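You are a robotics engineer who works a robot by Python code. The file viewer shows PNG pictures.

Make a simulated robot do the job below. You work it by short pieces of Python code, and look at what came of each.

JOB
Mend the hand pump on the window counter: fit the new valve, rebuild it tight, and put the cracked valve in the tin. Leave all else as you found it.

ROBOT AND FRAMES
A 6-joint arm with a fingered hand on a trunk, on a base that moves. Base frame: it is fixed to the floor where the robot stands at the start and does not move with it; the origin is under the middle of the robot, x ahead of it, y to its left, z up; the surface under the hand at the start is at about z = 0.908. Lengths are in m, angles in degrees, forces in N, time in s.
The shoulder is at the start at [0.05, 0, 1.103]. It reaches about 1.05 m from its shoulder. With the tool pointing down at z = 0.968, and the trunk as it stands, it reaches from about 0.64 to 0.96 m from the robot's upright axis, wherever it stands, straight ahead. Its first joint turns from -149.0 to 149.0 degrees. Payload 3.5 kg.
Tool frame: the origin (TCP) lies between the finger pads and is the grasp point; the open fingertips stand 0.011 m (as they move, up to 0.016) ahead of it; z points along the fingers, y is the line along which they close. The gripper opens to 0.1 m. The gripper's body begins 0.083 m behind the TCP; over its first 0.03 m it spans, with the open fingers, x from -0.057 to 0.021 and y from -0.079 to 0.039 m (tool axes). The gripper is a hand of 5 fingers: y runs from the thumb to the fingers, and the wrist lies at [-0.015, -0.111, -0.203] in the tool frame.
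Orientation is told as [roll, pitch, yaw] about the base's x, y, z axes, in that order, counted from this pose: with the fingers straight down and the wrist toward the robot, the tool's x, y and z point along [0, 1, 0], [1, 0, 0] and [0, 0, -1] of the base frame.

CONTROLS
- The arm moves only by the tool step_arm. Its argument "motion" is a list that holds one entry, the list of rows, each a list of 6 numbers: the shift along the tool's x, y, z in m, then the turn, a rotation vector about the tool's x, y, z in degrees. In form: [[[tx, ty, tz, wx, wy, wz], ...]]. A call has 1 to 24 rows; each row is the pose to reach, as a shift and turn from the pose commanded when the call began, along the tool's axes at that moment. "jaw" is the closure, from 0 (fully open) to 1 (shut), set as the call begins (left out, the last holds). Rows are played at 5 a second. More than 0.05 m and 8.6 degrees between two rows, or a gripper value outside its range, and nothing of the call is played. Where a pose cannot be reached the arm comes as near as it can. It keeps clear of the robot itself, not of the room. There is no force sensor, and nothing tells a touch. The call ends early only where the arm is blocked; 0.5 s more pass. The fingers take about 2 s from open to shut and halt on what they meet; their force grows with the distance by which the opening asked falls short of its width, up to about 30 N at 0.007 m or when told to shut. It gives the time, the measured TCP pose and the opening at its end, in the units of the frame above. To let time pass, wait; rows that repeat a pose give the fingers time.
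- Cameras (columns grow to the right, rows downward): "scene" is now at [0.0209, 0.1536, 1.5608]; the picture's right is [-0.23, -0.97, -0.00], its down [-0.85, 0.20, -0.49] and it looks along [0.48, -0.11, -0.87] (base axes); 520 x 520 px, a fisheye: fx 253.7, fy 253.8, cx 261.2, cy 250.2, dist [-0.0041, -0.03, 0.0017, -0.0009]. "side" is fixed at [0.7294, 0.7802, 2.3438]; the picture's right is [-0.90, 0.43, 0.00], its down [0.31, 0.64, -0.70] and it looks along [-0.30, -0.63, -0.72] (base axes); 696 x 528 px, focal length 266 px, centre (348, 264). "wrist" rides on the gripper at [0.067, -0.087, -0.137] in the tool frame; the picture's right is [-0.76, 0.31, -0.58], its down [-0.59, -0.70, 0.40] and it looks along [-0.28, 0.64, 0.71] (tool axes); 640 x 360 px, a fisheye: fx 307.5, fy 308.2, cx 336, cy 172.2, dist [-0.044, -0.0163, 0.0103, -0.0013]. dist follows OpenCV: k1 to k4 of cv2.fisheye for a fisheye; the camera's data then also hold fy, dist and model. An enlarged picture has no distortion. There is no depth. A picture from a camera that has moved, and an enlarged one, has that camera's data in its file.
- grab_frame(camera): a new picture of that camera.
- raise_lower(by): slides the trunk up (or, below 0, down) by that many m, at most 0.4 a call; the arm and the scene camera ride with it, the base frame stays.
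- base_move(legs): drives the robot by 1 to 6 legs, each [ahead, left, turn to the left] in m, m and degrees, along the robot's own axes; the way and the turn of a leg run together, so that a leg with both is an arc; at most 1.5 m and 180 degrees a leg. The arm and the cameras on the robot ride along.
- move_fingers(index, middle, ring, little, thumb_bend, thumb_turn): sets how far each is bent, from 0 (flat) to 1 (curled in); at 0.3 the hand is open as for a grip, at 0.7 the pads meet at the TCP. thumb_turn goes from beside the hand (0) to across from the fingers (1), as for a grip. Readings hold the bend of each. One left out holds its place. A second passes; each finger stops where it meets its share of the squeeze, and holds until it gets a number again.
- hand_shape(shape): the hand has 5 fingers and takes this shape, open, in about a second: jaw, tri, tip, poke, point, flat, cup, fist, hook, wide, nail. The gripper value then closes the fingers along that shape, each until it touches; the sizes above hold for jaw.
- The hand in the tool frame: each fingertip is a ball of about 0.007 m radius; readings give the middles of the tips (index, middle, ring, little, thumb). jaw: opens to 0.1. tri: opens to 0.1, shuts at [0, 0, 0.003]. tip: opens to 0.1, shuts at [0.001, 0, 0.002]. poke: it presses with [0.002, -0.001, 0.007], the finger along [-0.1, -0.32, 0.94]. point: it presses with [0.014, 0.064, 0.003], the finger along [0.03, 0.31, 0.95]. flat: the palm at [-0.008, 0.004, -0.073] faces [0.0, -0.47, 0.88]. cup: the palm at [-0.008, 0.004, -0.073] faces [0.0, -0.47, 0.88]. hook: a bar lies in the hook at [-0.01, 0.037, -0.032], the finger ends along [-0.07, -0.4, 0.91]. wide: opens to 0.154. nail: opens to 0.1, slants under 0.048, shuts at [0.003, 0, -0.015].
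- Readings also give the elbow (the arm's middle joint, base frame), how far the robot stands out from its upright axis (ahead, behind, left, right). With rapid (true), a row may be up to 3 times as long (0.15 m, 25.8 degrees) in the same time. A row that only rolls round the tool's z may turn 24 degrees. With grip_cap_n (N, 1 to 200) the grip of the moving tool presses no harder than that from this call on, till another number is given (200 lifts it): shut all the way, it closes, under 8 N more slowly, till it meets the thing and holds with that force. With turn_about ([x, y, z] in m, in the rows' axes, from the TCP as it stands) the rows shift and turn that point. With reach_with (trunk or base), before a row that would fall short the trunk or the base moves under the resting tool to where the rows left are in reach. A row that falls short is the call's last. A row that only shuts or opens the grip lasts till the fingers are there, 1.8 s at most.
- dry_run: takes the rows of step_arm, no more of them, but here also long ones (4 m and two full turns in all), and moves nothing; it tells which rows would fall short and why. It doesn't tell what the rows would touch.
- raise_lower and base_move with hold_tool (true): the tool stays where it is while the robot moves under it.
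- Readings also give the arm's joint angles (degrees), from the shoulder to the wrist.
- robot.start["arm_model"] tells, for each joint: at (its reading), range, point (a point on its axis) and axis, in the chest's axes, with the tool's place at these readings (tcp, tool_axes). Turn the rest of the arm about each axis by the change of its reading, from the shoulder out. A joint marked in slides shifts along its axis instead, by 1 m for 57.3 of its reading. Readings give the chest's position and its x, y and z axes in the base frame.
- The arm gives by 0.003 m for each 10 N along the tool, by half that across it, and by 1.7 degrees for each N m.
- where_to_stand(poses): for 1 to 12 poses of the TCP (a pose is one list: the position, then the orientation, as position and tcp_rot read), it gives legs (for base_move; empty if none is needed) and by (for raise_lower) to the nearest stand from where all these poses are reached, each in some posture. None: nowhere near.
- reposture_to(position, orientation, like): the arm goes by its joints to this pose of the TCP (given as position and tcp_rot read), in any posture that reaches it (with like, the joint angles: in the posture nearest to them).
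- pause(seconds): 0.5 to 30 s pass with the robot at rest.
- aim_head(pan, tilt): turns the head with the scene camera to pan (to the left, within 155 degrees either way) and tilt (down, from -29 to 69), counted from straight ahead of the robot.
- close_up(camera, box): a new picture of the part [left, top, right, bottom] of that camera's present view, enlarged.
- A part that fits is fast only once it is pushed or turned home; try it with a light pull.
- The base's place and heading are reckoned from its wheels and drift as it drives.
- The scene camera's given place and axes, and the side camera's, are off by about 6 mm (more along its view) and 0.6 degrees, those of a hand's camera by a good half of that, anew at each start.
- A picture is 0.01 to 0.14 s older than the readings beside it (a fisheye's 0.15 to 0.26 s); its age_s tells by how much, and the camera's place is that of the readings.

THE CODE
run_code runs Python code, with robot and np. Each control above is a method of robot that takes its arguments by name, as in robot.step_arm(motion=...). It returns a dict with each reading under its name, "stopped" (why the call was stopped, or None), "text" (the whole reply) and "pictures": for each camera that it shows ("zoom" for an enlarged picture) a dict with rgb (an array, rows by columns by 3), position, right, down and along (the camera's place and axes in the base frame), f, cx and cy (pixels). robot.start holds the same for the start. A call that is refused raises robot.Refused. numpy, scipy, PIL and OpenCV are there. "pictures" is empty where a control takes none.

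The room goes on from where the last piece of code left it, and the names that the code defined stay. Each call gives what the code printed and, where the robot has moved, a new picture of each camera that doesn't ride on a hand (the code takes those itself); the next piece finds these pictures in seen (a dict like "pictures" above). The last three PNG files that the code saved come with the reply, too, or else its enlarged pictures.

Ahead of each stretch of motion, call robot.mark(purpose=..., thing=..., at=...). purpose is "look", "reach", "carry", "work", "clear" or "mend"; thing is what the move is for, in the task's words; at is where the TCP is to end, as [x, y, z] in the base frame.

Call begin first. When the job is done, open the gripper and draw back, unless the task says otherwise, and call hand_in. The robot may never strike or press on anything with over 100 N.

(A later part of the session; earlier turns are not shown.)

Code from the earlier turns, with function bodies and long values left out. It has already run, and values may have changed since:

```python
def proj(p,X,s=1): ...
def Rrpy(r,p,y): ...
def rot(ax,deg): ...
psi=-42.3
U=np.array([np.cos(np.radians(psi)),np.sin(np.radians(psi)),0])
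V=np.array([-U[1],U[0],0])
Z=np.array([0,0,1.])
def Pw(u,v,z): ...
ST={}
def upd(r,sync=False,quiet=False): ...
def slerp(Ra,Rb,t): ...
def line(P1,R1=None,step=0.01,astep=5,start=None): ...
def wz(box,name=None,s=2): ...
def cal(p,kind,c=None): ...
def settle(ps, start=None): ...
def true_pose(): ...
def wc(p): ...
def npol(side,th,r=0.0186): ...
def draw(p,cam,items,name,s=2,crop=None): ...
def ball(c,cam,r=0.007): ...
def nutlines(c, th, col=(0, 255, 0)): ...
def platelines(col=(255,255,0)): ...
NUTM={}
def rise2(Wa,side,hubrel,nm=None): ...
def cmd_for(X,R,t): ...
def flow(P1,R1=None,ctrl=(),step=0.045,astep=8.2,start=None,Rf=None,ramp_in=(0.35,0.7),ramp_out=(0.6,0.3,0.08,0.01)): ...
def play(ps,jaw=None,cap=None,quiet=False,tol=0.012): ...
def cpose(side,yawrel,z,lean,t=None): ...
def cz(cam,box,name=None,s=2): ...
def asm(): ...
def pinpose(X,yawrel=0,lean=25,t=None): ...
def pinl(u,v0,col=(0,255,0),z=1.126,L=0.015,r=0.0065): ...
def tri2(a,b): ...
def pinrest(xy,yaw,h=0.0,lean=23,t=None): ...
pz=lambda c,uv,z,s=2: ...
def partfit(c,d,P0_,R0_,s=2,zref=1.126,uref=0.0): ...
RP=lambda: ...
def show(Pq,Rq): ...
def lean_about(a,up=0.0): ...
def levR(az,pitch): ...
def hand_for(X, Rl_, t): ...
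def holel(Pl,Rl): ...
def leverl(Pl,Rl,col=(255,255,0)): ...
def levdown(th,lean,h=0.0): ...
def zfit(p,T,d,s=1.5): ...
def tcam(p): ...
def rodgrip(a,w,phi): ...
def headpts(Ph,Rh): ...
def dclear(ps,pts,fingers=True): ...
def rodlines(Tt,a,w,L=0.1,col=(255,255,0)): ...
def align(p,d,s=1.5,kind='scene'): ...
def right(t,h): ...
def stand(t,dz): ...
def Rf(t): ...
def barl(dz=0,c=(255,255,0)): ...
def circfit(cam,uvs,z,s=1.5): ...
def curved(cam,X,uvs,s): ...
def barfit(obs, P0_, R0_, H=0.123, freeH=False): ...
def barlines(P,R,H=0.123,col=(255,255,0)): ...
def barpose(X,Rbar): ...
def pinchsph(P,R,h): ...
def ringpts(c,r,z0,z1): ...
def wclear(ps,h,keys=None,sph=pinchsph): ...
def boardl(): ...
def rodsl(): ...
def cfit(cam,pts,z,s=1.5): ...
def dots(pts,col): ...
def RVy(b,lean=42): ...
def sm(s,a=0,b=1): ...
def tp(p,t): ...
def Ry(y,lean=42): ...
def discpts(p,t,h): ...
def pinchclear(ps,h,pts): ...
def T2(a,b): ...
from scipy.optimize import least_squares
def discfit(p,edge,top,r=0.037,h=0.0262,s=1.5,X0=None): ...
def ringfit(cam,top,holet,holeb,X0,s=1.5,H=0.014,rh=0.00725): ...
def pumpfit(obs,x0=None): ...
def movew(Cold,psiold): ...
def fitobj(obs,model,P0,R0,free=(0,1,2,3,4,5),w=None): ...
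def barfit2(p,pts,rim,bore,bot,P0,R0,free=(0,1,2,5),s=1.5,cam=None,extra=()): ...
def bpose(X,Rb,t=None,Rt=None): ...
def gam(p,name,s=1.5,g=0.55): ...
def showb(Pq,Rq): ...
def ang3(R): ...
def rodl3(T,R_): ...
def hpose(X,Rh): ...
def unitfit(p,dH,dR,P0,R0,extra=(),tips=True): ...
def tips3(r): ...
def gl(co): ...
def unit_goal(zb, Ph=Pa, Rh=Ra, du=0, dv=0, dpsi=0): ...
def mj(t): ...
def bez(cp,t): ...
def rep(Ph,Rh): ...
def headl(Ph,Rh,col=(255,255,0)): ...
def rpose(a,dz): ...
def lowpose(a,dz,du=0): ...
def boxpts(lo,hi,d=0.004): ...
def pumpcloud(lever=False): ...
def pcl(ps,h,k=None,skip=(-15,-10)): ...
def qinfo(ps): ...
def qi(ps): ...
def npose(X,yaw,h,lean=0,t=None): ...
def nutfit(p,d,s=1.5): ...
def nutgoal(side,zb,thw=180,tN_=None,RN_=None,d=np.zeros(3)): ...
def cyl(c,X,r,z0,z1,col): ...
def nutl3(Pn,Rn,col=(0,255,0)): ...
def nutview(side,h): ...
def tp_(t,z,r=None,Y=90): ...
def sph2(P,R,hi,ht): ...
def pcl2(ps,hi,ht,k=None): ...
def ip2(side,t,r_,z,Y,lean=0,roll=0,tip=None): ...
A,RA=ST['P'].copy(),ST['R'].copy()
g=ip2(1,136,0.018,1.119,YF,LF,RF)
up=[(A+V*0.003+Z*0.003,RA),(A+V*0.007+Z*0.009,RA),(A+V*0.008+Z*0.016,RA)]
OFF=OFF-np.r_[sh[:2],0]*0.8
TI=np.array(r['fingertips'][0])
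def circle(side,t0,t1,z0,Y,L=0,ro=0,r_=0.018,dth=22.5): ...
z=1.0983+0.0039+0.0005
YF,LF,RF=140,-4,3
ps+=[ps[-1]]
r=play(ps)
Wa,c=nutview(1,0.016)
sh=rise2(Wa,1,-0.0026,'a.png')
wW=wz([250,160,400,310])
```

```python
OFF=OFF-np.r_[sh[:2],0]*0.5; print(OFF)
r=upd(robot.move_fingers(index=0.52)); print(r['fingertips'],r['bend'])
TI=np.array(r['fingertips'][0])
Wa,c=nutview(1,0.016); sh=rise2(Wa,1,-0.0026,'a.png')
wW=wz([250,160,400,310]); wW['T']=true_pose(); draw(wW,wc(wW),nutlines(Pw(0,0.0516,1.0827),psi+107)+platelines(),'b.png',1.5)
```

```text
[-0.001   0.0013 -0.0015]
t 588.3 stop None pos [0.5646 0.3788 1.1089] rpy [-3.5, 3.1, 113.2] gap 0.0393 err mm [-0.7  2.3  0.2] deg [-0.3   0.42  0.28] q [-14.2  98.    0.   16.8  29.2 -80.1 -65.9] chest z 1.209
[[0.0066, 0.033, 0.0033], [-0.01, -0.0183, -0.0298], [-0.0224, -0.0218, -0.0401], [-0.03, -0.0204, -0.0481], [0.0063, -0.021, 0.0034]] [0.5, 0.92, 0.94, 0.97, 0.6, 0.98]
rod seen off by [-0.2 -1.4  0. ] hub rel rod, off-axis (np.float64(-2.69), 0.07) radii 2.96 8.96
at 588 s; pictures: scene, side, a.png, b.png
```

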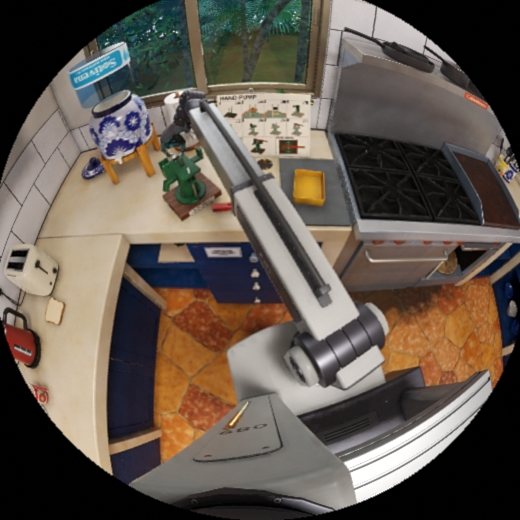

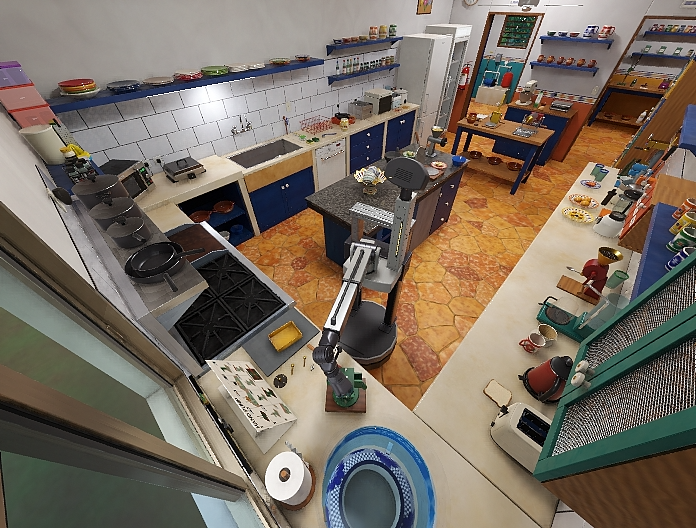

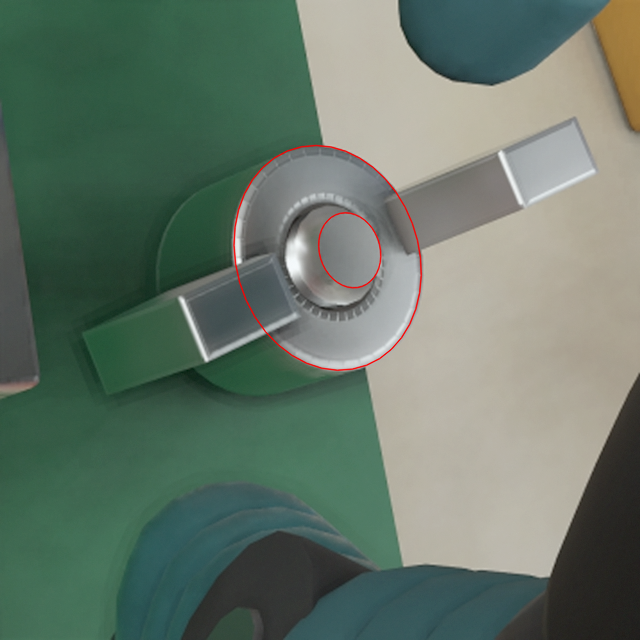

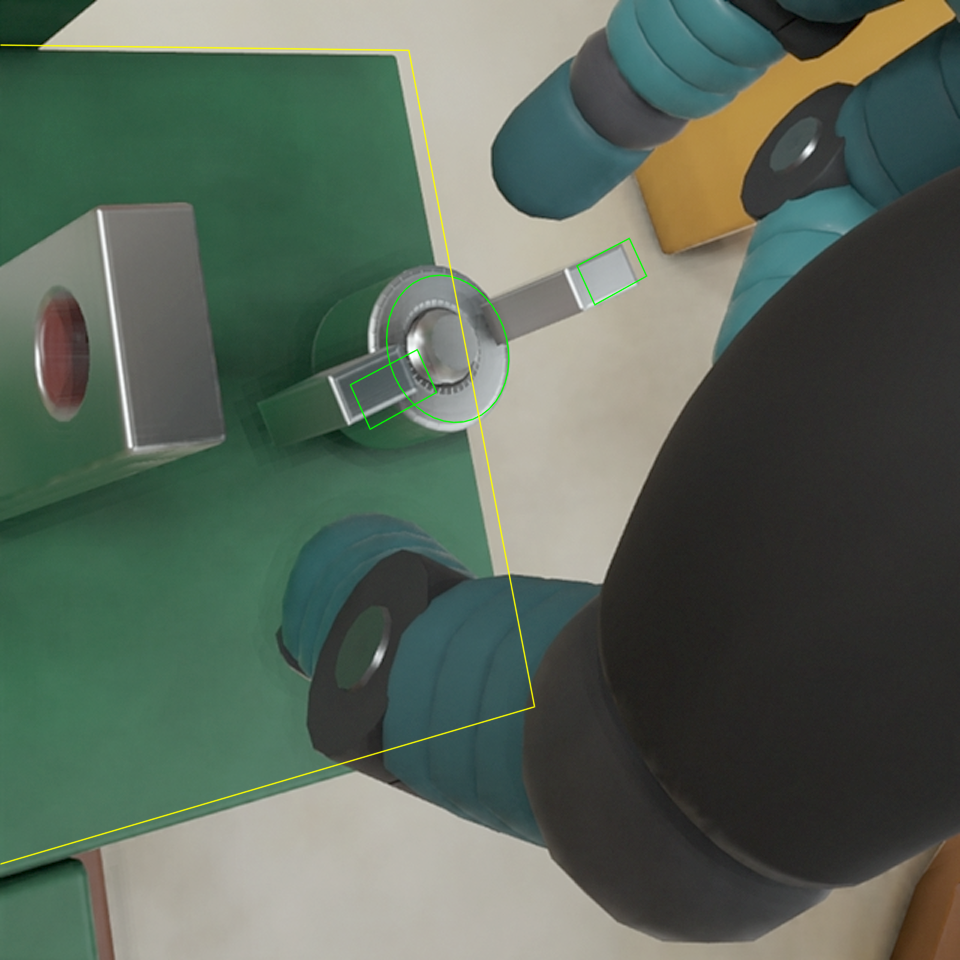

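```python
OFF=OFF-np.r_[sh[:2],0]*0.9; print(OFF)
def ipuv(u,v,z,Y,L,ro):
    R=Rrpy(0,0,psi+Y)@rot([0,1,0],L)@rot([1,0,0],ro); return cmd_for(Pw(u,v,z),R,TI)
def hop(side,ta,tb,z,Y,L,ro,r_=0.018,zup=0.0155):
    a=np.array(npol(side,ta+8,r_)); b=np.array(npol(side,tb,r_+0.0005))
    return [ipuv(*q,zz,Y,L,ro) for q,zz in ((a,z+0.007),(a*0.95+b*0.05,z+zup-0.001),(a*0.55+b*0.45,z+zup+0.001),(a*0.1+b*0.9,z+zup),(b,z+zup*0.7),(b,z+0.002))]
def halfturn(side,t0,z,Y,L,ro):
    return circle(side,t0,Y-185,z,Y,L,ro,dth=24)
z=1.0983+0.0027
ps=halfturn(1,150,z,YF,LF,RF); ps+=hop(1,YF-185,YF+17,z-0.0006,YF,LF,RF); ps+=[ip2(1,YF+14,0.018,z-0.0006,YF,LF,RF)]
print(len(ps),qi(ps),pcl2(ps,TI[1],0.021))
robot.mark(purpose='work',thing='far wing nut',at=[float(v) for v in ps[-1][0]])
r=play(ps); print(r['fingertips'],r['bend'])
Wa,c=nutview(1,0.0155); sh=rise2(Wa,1,-0.0033,'a.png')
wW=wz([250,160,400,310]); wW['T']=true_pose(); draw(wW,wc(wW),nutlines(Pw(0,0.0516,1.0819),psi+103)+platelines(),'b.png',1.5)
```

```text
[-0.0003  0.0023 -0.0015]
16 ok q4 17 j6 -82 j7 -68..-65 (5, 6, 6)
t 592.2 stop None pos [0.5625 0.3701 1.1069] rpy [-3.5, 3.1, 113.1] gap 0.0358 err mm [-1.5 -0.4 -0.6] deg [-0.3   0.42  0.18] q [-14.   98.    0.   16.4  29.2 -80.2 -66.1] chest z 1.209
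[[0.0064, 0.0304, 0.0038], [-0.01, -0.0183, -0.0298], [-0.0224, -0.0218, -0.0401], [-0.03, -0.0204, -0.0481], [0.0063, -0.021, 0.0034]] [0.52, 0.92, 0.94, 0.97, 0.6, 0.98]
rod seen off by [0. 0. 0.] hub rel rod, off-axis (np.float64(-3.41), 0.13) radii 2.95 8.85
at 592 s; pictures: scene, side, a.png, b.png
```

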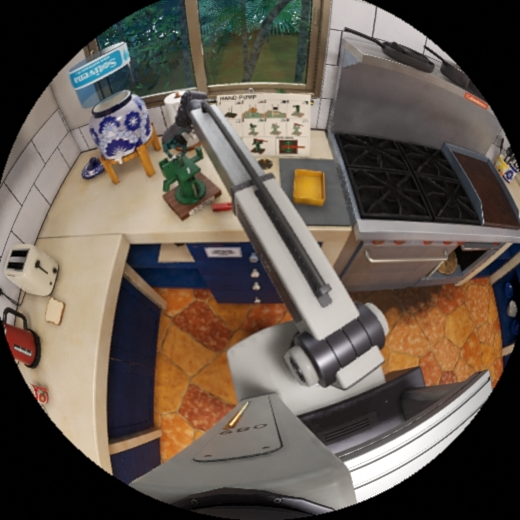

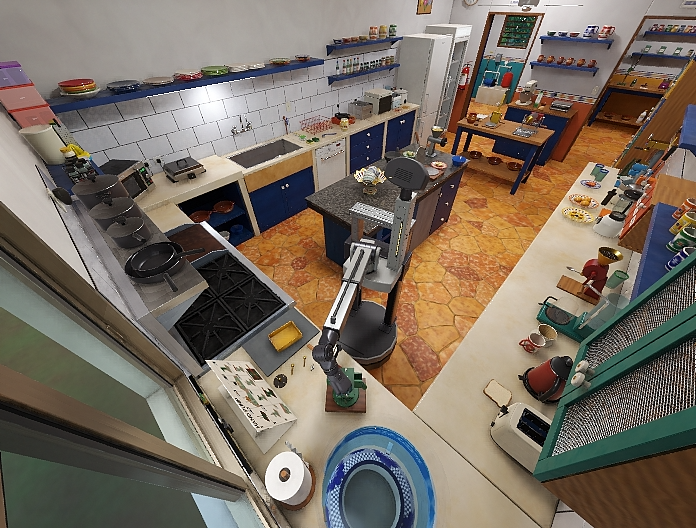

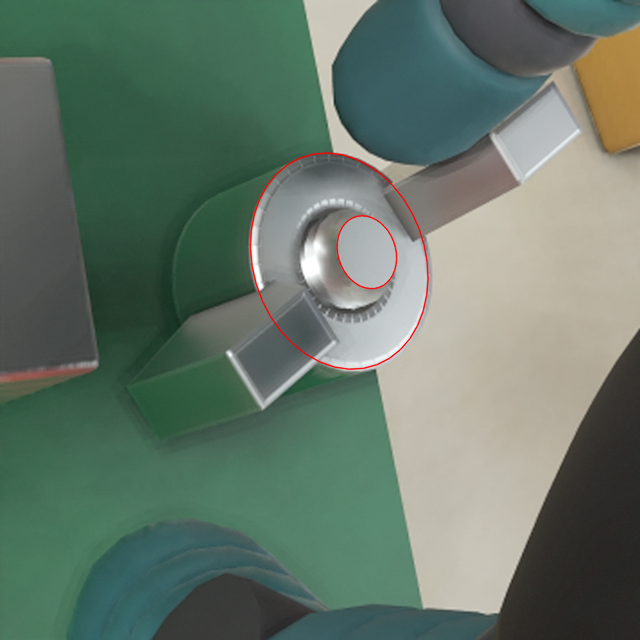

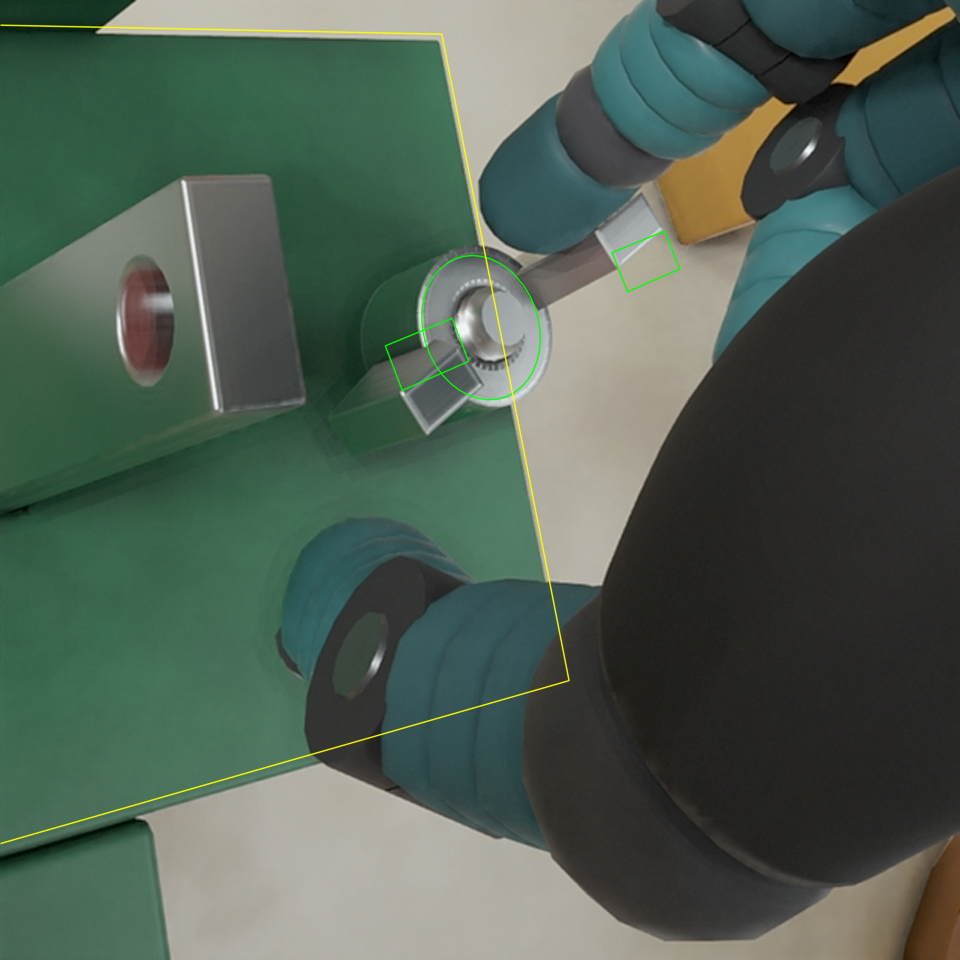

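```python
TI=np.array([0.0064,0.0306,0.0037])
def stroke(side,z,Y,L,ro,t0=None,end=198,land=18):
    t0=Y+12 if t0 is None else t0
    ps=circle(side,t0,Y-end,z,Y,L,ro,dth=26)
    ps+=[ip2(side,Y-end,0.018,z+0.001,Y,L,ro)]
    return ps+hop(side,Y-end,Y+land,z-0.0006,Y,L,ro)
z=1.0983+0.002
ps=stroke(1,z,YF,LF,RF)+stroke(1,z-0.0006,YF,LF,RF); ps+=[ip2(1,YF+16,0.018,z-0.0012,YF,LF,RF)]
print(len(ps),qi(ps),pcl2(ps,TI[1],0.021))
robot.mark(purpose='work',thing='far wing nut',at=[float(v) for v in ps[-1][0]])
r=play(ps[:16],quiet=True); print(r['fingertips'][0],r['fingertips'][4])
if abs(r['fingertips'][0][1]-TI[1])<0.004:
    r=play(ps[16:]); print(r['fingertips'],r['bend'])
Wa,c=nutview(1,0.014); sh=rise2(Wa,1,-0.0046,'a.png')
wW=wz([250,160,400,310]); wW['T']=true_pose(); draw(wW,wc(wW),nutlines(Pw(0,0.0516,1.0806),psi+103)+platelines(),'b.png',1.5)
```

```text
33 ok q4 17 j6 -82 j7 -68..-65 (6, 22, 6)
[0.0092, 0.0355, 0.0028] [0.0063, -0.021, 0.0034]
rod seen off by [-0.4 -0.4  0. ] hub rel rod, off-axis (np.float64(-3.84), 0.03) radii 2.92 8.89
at 596 s; pictures: scene, side, a.png, b.png
```

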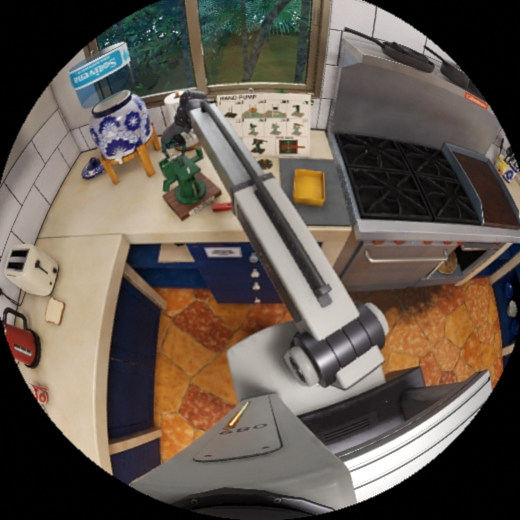

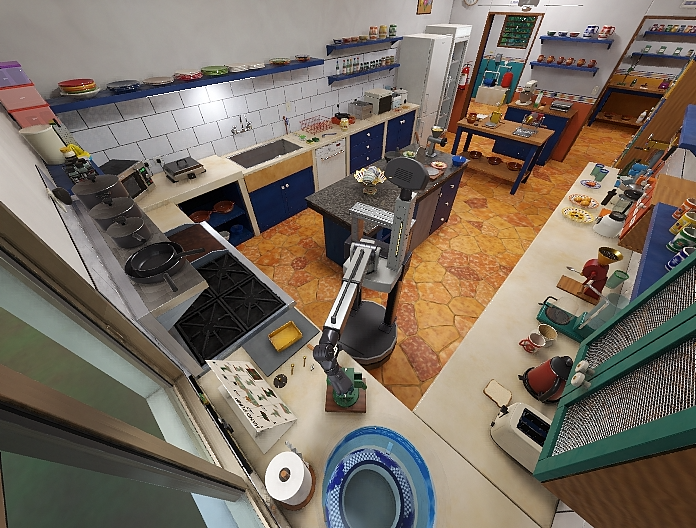

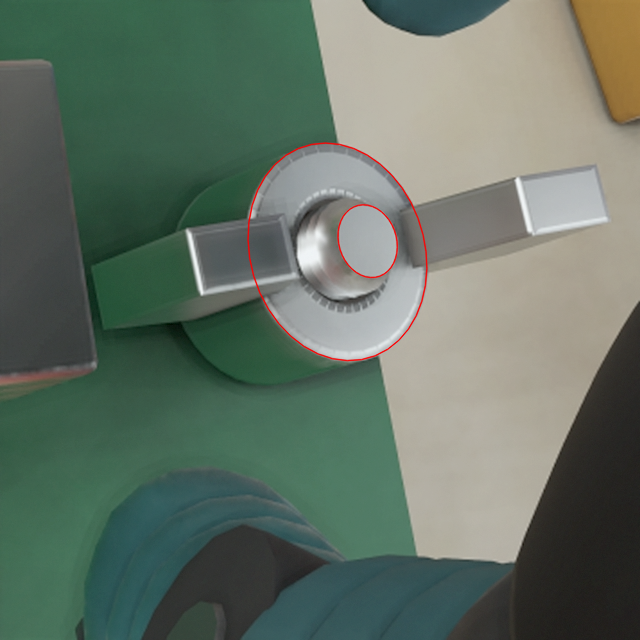

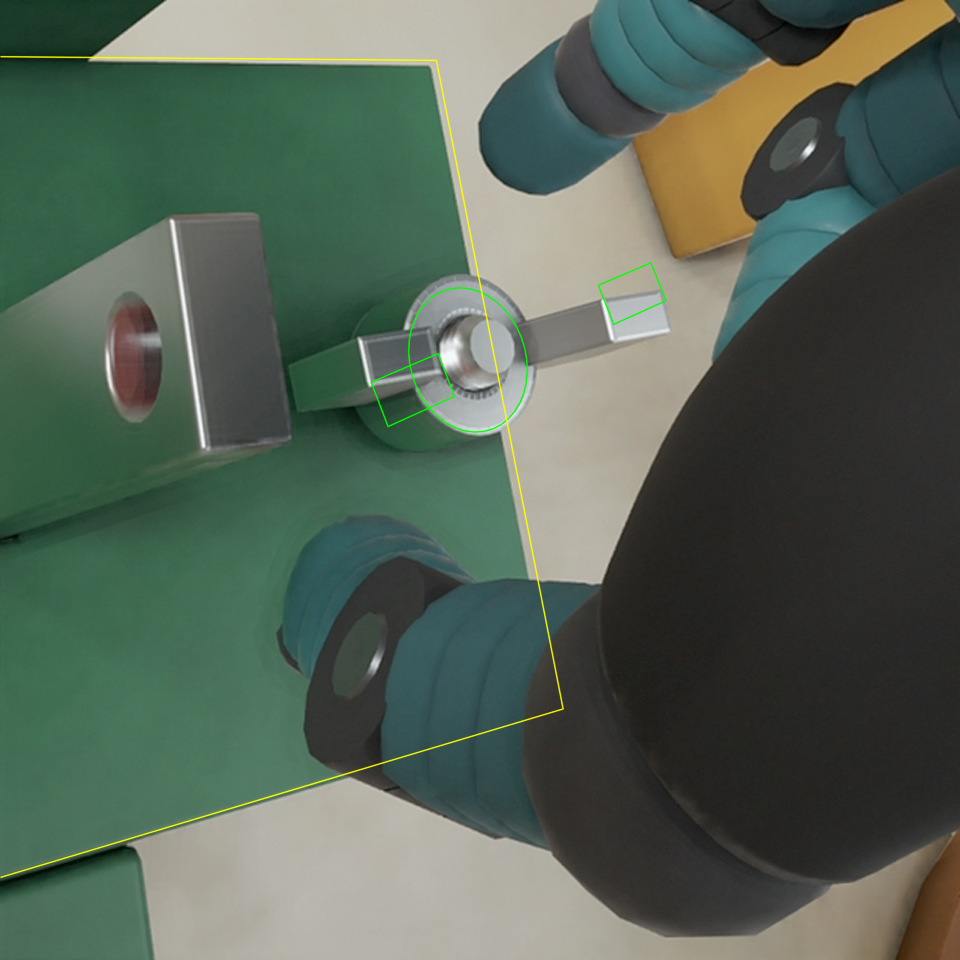

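```python
TI=np.array([0.0082,0.0350,0.003])
z=1.0983+0.0015
ps=stroke(1,z,YF,LF,RF,end=192)
print(len(ps),qi(ps),pcl2(ps,TI[1],0.021))
robot.mark(purpose='work',thing='far wing nut',at=[float(v) for v in ps[-1][0]])
r=play(ps+[ip2(1,YF+16,0.018,z-0.0006,YF,LF,RF)]); print(r['fingertips'][0],r['fingertips'][4])
Wa,c=nutview(1,0.014); sh=rise2(Wa,1,-0.0045,'a.png')
wW=wz([250,160,400,310]); wW['T']=true_pose(); draw(wW,wc(wW),nutlines(Pw(0,0.0516,1.0807),psi+95)+platelines(),'b.png',1.5)
```

```text
15 ok q4 17 j6 -82 j7 -68..-65 (2, 5, 6)
t 599.6 stop None pos [0.5648 0.3698 1.1053] rpy [-3.8, 3.1, 113.3] gap 0.0433 err mm [-1.   0.9 -0.9] deg [-0.18  0.15  0.4 ] q [-13.8  97.9   0.   16.4  29.4 -80.2 -66.6] chest z 1.209
[0.0092, 0.0355, 0.0028] [0.0053, -0.0211, 0.003]
rod seen off by [0.2 0.4 0. ] hub rel rod, off-axis (np.float64(-4.46), 0.02) radii 2.92 8.88
at 600 s; pictures: scene, side, a.png, b.png
```

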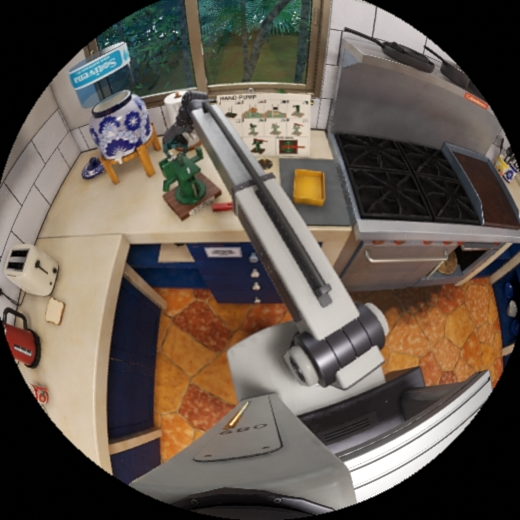

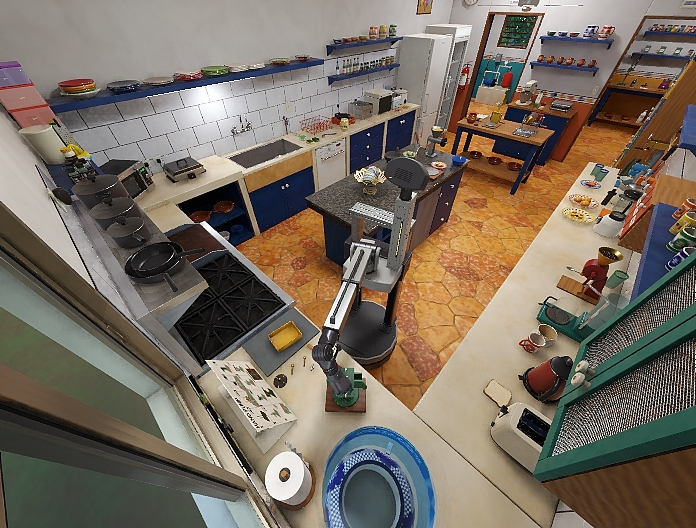

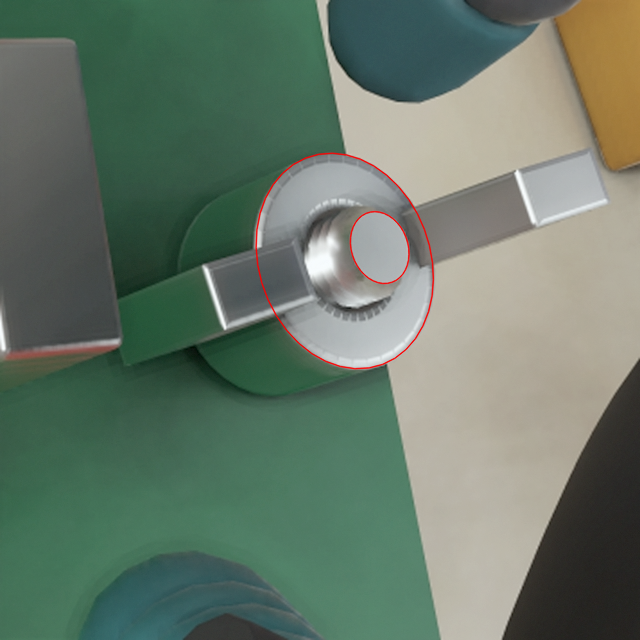

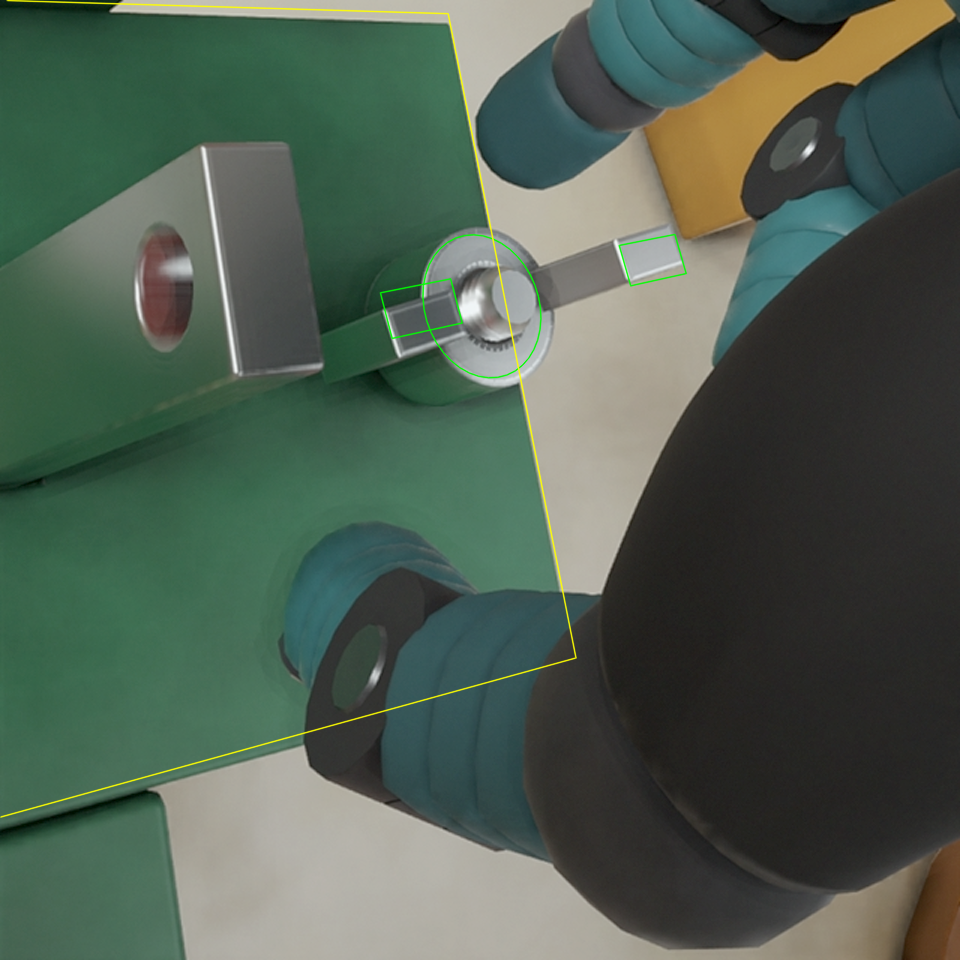

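```python
z=1.0983+0.0010
for ro in (3,6,8):
    ps=circle(1,YF+12,YF-192,z,YF,-6,ro,dth=26); print(ro,qi(ps),pcl2(ps,TI[1],0.021))
LF,RF=-6,7
ps=circle(1,YF+12,YF-194,z,YF,LF,RF,dth=26); ps+=[ip2(1,YF-194,0.018,z+0.001,YF,LF,RF)]
PCP=np.array([0.006,0.0,0.0033])
gC=cpose(1,142,1.0972,-6,t=PCP); gCu=cpose(1,142,1.114,-6,t=PCP)
h_=hop(1,YF-194,YF,z,YF,LF,RF)[:2]
ps+=h_+[(h_[1][0]*0.5+gCu[0]*0.5+Z*0.002,slerp(h_[1][1],gCu[1],0.5)),(h_[1][0]*0.1+gCu[0]*0.9,gCu[1])]+settle(line(*gC,step=0.007,start=gCu),gCu)
print(len(ps),qi(ps),pcl2(ps,TI[1],0.021))
for Y in (140,120,100,80,60,45,30,15): print(Y,[(L,pcl2([cpose(1,Y,1.0972,L,t=PCP)],0.016,0.016)[0]) for L in(-15,-10,-6,0)],qi([cpose(1,Y,1.0972,-8,t=PCP)]))
```

```text
3 ok q4 17 j6 -79 j7 -69..-67 (2, 5, 6)
6 ok q4 17 j6 -80 j7 -68..-66 (6, 5, 6)
8 ok q4 17 j6 -81 j7 -67..-65 (7, 5, 5)
18 ok q4 17 j6 -82 j7 -69..-65 (7, 5, 6)
140 [(-15, 12), (-10, 16), (-6, 20), (0, 23)] ok q4 16 j6 -74 j7 -68..-68
120 [(-15, 7), (-10, 9), (-6, 11), (0, 15)] ok q4 14 j6 -65 j7 -47..-47
100 [(-15, 6), (-10, 7), (-6, 8), (0, 9)] ok q4 13 j6 -60 j7 -22..-22
80 [(-15, 10), (-10, 9), (-6, 9), (0, 8)] ok q4 13 j6 -61 j7 3..3
60 [(-15, 7), (-10, 9), (-6, 12), (0, 9)] ok q4 14 j6 -67 j7 27..27
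45 [(-15, 8), (-10, 8), (-6, 8), (0, 7)] ok q4 15 j6 -75 j7 43..43
30 [(-15, 15), (-10, 12), (-6, 10), (0, 7)] ok q4 16 j6 -84 j7 57..57
15 [(-15, 20), (-10, 19), (-6, 15), (0, 9)] ok q4 18 j6 -93 j7 69..69
at 600 s; pictures: none, as the robot has not moved
```

```python
robot.mark(purpose='work',thing='far wing nut',at=[float(v) for v in gC[0]])
r=play(ps); print(r['fingertips'][0],r['fingertips'][4])
Wa,c=nutview(1,0.0135); sh=rise2(Wa,1,-0.0051,'a.png')
wW=wz([250,160,400,310]); wW['T']=true_pose(); draw(wW,wc(wW),nutlines(Pw(0,0.0516,1.0801),psi+95)+platelines(),'b.png',1.5)
```

```text
t 603.7 stop None pos [0.5602 0.3858 1.102 ] rpy [-5.7, 0.1, 115.4] gap 0.0424 err mm [-1.2 -0.4 -0.6] deg [-0.22  0.23  0.3 ] q [-14.2  97.2   0.   16.5  32.1 -77.9 -69.7] chest z 1.209
[0.0105, 0.0355, 0.0029] [0.0053, -0.0211, 0.003]
rod seen off by [ 0.2 -0.6  0. ] hub rel rod, off-axis (np.float64(-5.07), 0.03) radii 2.92 8.86
at 604 s; pictures: scene, side, a.png, b.png
```

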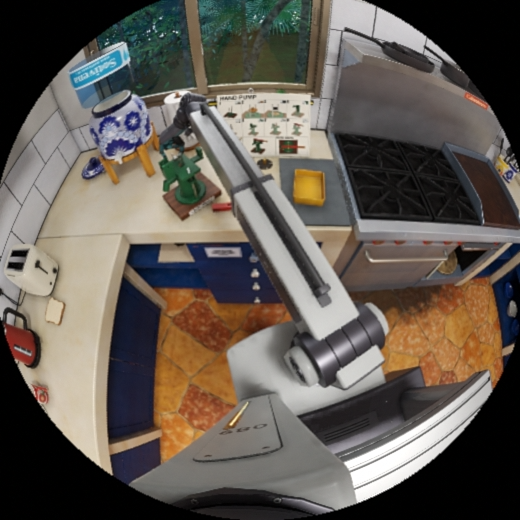

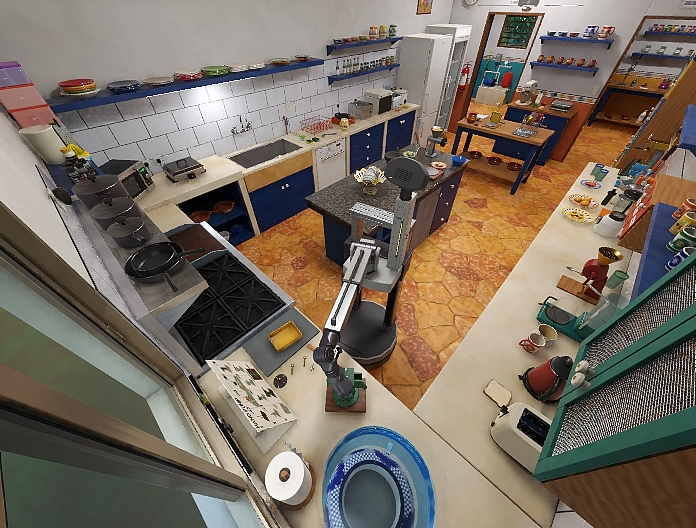

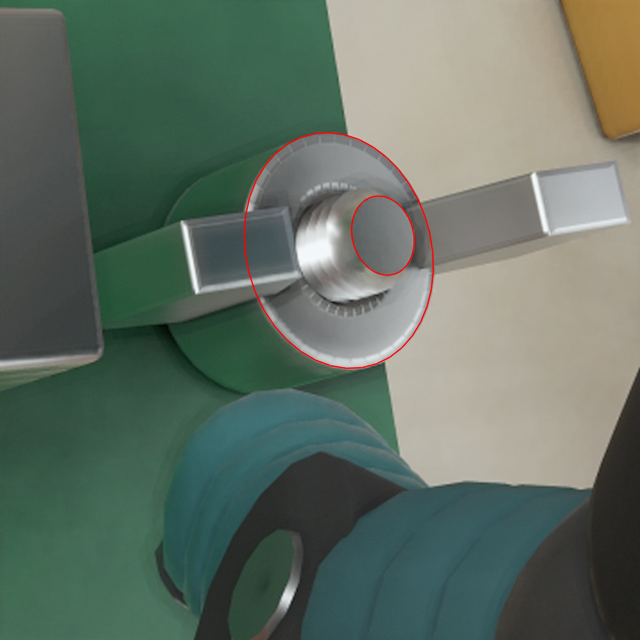

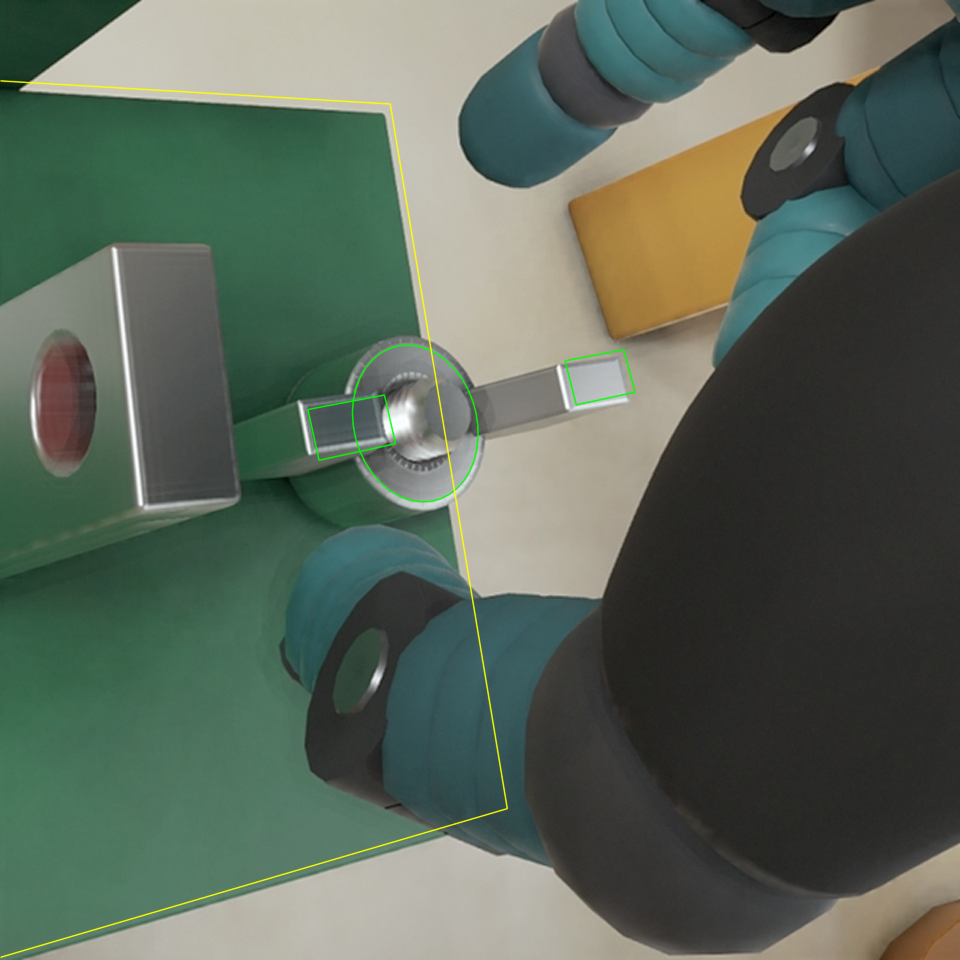

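```python
OFF=OFF-np.r_[sh[:2],0]*0.5
r=upd(robot.move_fingers(index=0.633,thumb_bend=0.637,thumb_turn=0.955)); print(r['fingertips'][0],r['fingertips'][4],r['bend'])
Ys=[139,133,125,117,109,101,93,85,77,70,63,57,53,51,50.5]
ps=[cpose(1,Y,1.0972,-6,t=PCP) for Y in Ys]
robot.mark(purpose='work',thing='far wing nut',at=[float(v) for v in ps[-1][0]])
r=play(ps); print(r['fingertips'][0],r['fingertips'][4],r['bend'])
wW=wz([260,170,390,300]); wW['T']=true_pose(); P,R=true_pose(); c=wc(wW)
draw(wW,c,nutlines(Pw(0,0.0516,1.0798),psi+14)+platelines(),'b.png',1.5)
sB=cz('side',[322,356,382,416]); draw(sB,cal(sB,'side'),rodsl()+boardl(),'a.png',1.5)
```

```text
t 605.0 stop None pos [0.5604 0.3861 1.1016] rpy [-5.7, 0.1, 115.4] gap 0.0198 err mm [-1.  -0.1 -1. ] deg [-0.22  0.23  0.3 ] q [-14.2  97.2   0.   16.5  32.1 -77.9 -69.8] chest z 1.209
[0.0056, 0.0161, 0.0043] [0.0052, -0.0178, 0.0033] [0.61, 0.92, 0.94, 0.97, 0.62, 0.98]
t 608.4 stop None pos [0.5576 0.3802 1.1022] rpy [-5.8, 0.2, 24.0] gap 0.0314 err mm [-0.9  1.9 -0.4] deg [0.1  0.26 0.4 ] q [-26.1  97.6   0.   14.2 -26.5 -71.3  37.6] chest z 1.209
[0.0059, 0.0289, 0.0043] [0.0066, -0.0186, 0.0027] [0.52, 0.92, 0.94, 0.97, 0.62, 0.97]
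at 608 s; pictures: scene, side, b.png, a.png
```

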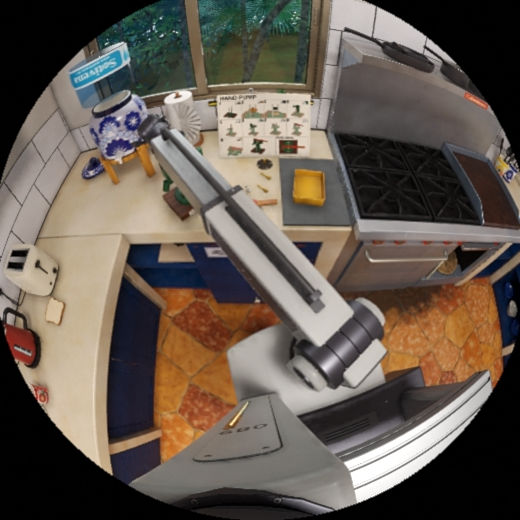

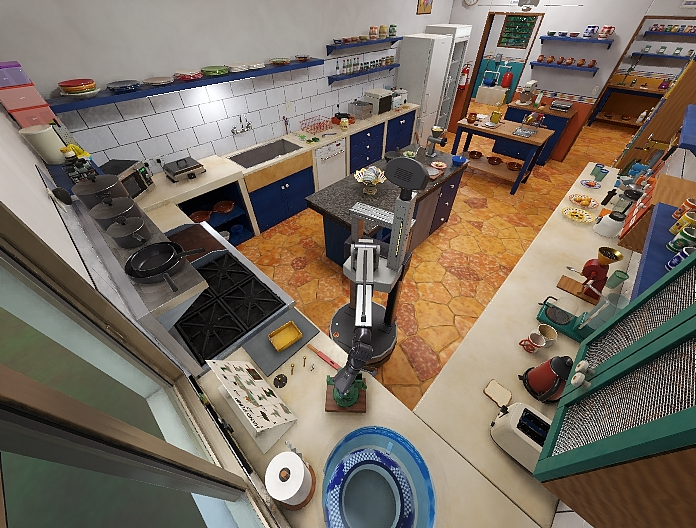

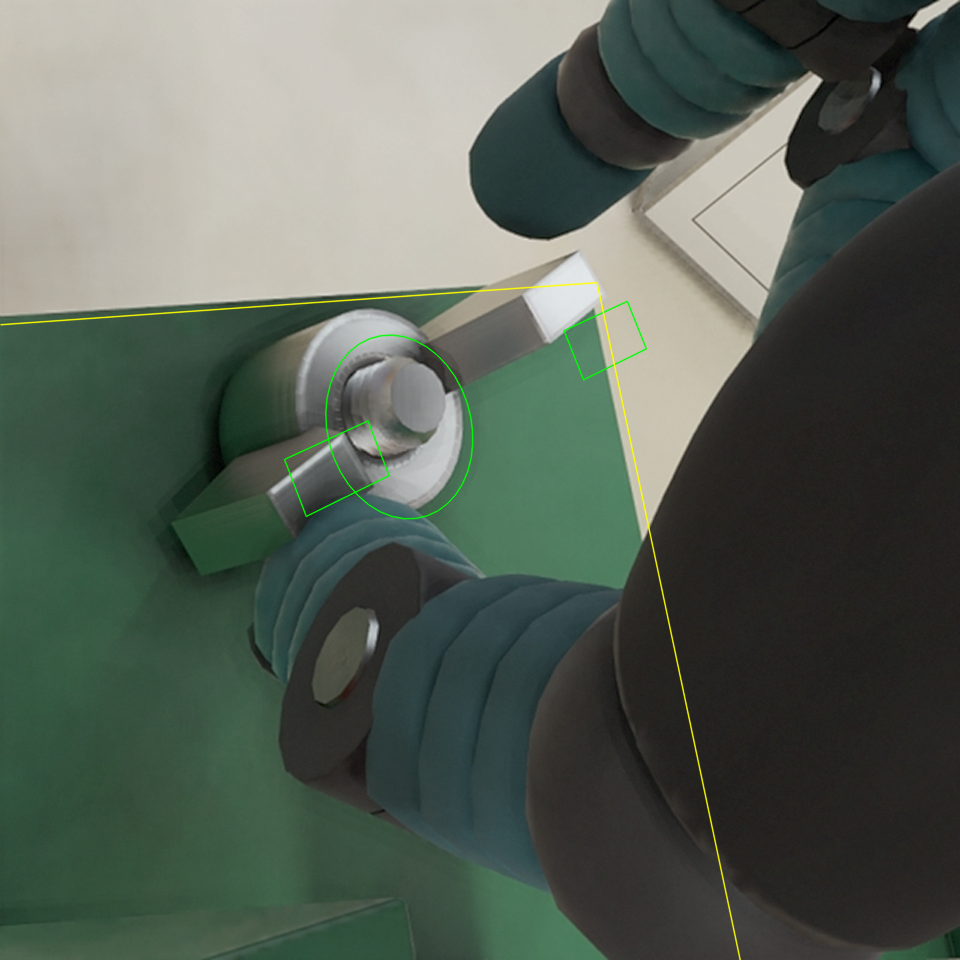

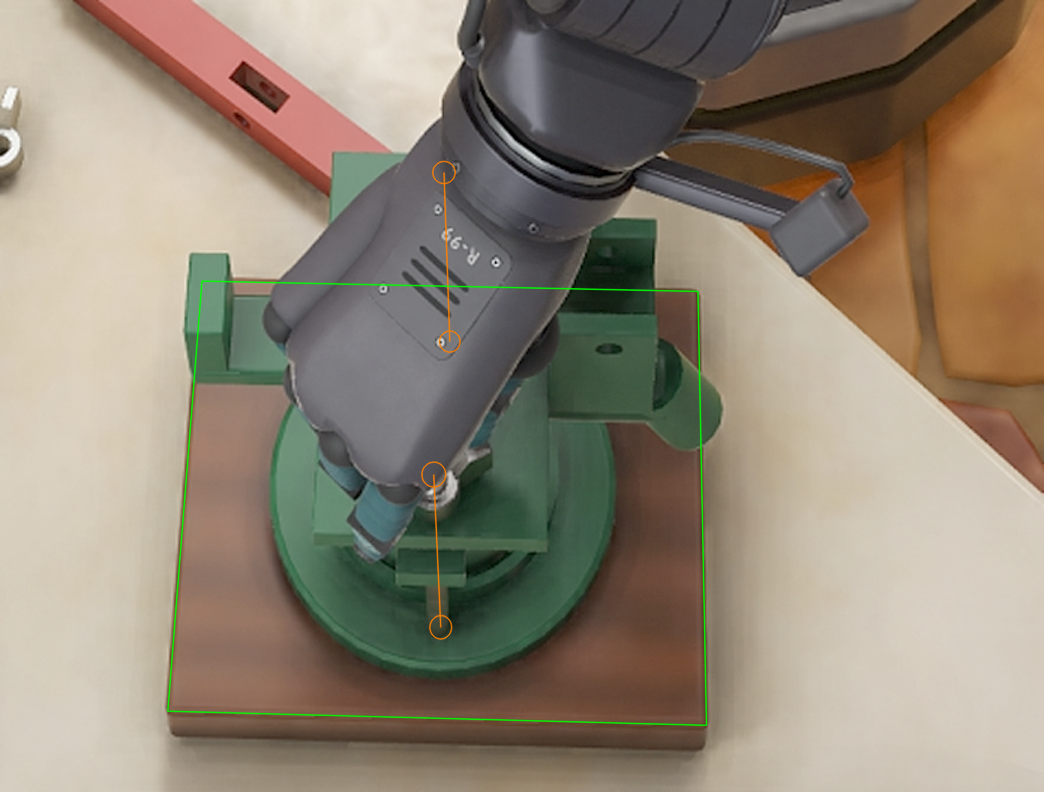

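```python
Wa,c=nutview(1,0.0135); sh=rise2(Wa,1,-0.0053,'a.png')
def wingang(p,d,s,side,sh):
    c=wc(p); X=Pw(0,side*0.0516,0)+np.r_[sh[:2],0]
    def f(x):
        Rn=rot(Z,psi+x[0]); return np.concatenate([proj(c,X+x[1]*U+x[2]*V+Z*1.0798+Rn@NUTM[k],s)[0]-uv for k,uv in d.items()])
    o=min((least_squares(f,[a,0,0],x_scale=[1,.001,.001]) for a in(0,90,180,270)),key=lambda o:o.cost); print('wing',o.x[0].round(1)%180,'shift',(o.x[1:]*1000).round(1),'rms',np.sqrt((o.fun**2).mean()).round(1)); return o.x[0]%180
wingang(wW,{'aol':(580,251),'aor':(603,298),'ail':(524,295),'air':(545,343),'bor':(268,494),'bir':(343,433)},1.5,1,sh)
print(ST['r']['text'])
```

```text
rod seen off by [-2.6  1.4  0. ] hub rel rod, off-axis (np.float64(-5.14), 0.02) radii 2.94 8.85
wing 24.5 shift [-0.3 -0.1] rms 1.4
clock: 608.4
position: [0.5576, 0.3802, 1.1022]
tcp_rot: [-5.8, 0.2, 24.0]
finger_gap: 0.0314
shape: fingers
bend: [0.52, 0.92, 0.94, 0.97, 0.62, 0.97]
fingertips: [[0.0059, 0.0289, 0.0043], [-0.01, -0.0183, -0.0298], [-0.0224, -0.0218, -0.0401], [-0.03, -0.0204, -0.0481], [0.0066, -0.0186, 0.0027]]
joint angles: [-26.1, 97.6, 0.0, 14.2, -26.5, -71.3, 37.6]
elbow: [0.4066, 0.254, 1.2947]
joints allow a turn about the tool's z of: [50.0, -90.0]
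trunk travel left (down, up): [-0.705, 0.005]
robot x, y, heading: [0.0606, -0.3202, 34.8]
stands out: [0.849, 0.349, 0.412, 0.31]
chest position: [0.0612, -0.3204, 1.209]
chest axes: [[0.8218, 0.5698, 0.0006], [-0.5698, 0.8218, -0.0011], [-0.0011, 0.0006, 1.0]]
head pan, tilt: [-13.5, 60.6]
at 608 s; pictures: a.png
```

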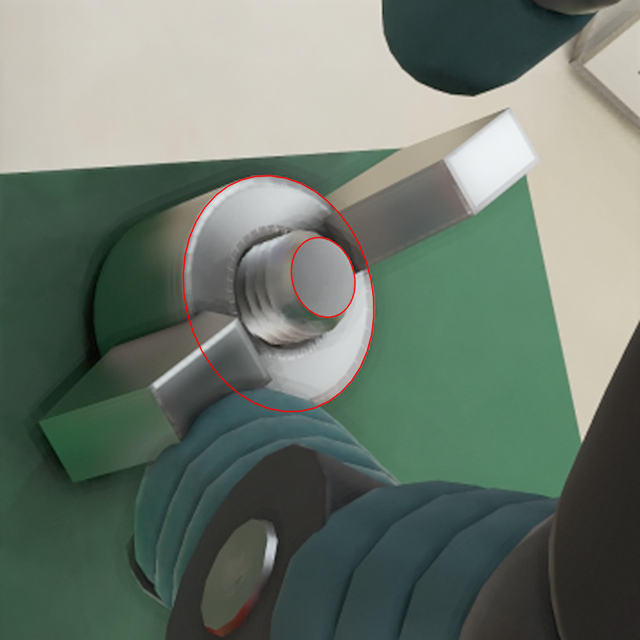

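```python
OFF=OFF-np.r_[sh[:2],0]*0.85; print(OFF)
for Y in (70,60,50,40,30,20): print(Y,[(L,pcl2([cpose(1,Y,1.0900,L,t=PCP)],0.0135,0.014),) for L in(-15,-10,-6,0)],qi([cpose(1,Y,1.09,-10,t=PCP)]))
print(pcl2([cpose(1,68,1.0900,-8,t=PCP)],0.029,0.0186))
```

```text
[ 0.0012  0.0006 -0.0015]
70 [(-15, (7, 0, 7)), (-10, (10, 0, 7)), (-6, (8, 0, 7)), (0, (5, 0, 7))] ok q4 14 j6 -64 j7 16..16
60 [(-15, (4, 0, 7)), (-10, (7, 0, 7)), (-6, (10, 0, 7)), (0, (8, 0, 7))] ok q4 14 j6 -68 j7 27..27
50 [(-15, (5, 0, 7)), (-10, (6, 0, 7)), (-6, (7, 0, 7)), (0, (6, 0, 10))] ok q4 15 j6 -73 j7 38..38
40 [(-15, (8, 0, 7)), (-10, (7, 0, 7)), (-6, (6, 0, 7)), (0, (3, 0, 10))] ok q4 16 j6 -79 j7 47..47
30 [(-15, (13, 0, 7)), (-10, (10, 0, 7)), (-6, (8, 0, 10)), (0, (2, 0, 10))] ok q4 17 j6 -85 j7 56..56
20 [(-15, (18, 0, 10)), (-10, (13, 0, 10)), (-6, (9, 0, 10)), (0, (3, 0, 10))] ok q4 18 j6 -91 j7 64..64
(8, 0, 7)
at 608 s; pictures: none, as the robot has not moved
```

```python
g=cpose(1,68,1.0900,-8,t=PCP)
ps=[cpose(1,56,1.0972,-7,t=PCP),cpose(1,63,1.0955,-8,t=PCP),cpose(1,67,1.0925,-8,t=PCP),cpose(1,68,1.0905,-8,t=PCP),g,g]
ps[0]=((ps[0][0]+ST['P'])/2,ps[0][1])
robot.mark(purpose='reach',thing='far wing nut',at=[float(v) for v in g[0]])
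r=play(ps); print(r['fingertips'][0],r['fingertips'][4],r['bend'])
Wa,c=nutview(1,0.0135); sh=rise2(Wa,1,-0.0053,'a.png')
wW=wz([260,170,390,300]); wW['T']=true_pose(); P,R=true_pose(); c=wc(wW)
draw(wW,c,nutlines(Pw(0,0.0516,1.0798)+sh,psi+24.5)+platelines()+[(ball(P+R@t,c),(255,0,255)) for t in wW['tips'][[0,4]]],'b.png',1.5)
```

```text
t 610.1 stop None pos [0.558  0.3822 1.0946] rpy [-8.0, 0.3, 41.1] gap 0.0288 err mm [-0.4  0.8 -1. ] deg [-0.2   0.23 -0.  ] q [-24.5  97.2   0.   13.5 -18.7 -64.5  18.5] chest z 1.209
[0.0059, 0.0289, 0.0043] [0.0031, -0.015, 0.0039] [0.52, 0.92, 0.94, 0.97, 0.66, 1.0]
rod seen off by [-0.8 -0.2  0. ] hub rel rod, off-axis (np.float64(-5.12), 0.01) radii 2.95 8.86
at 610 s; pictures: scene, side, a.png, b.png
```

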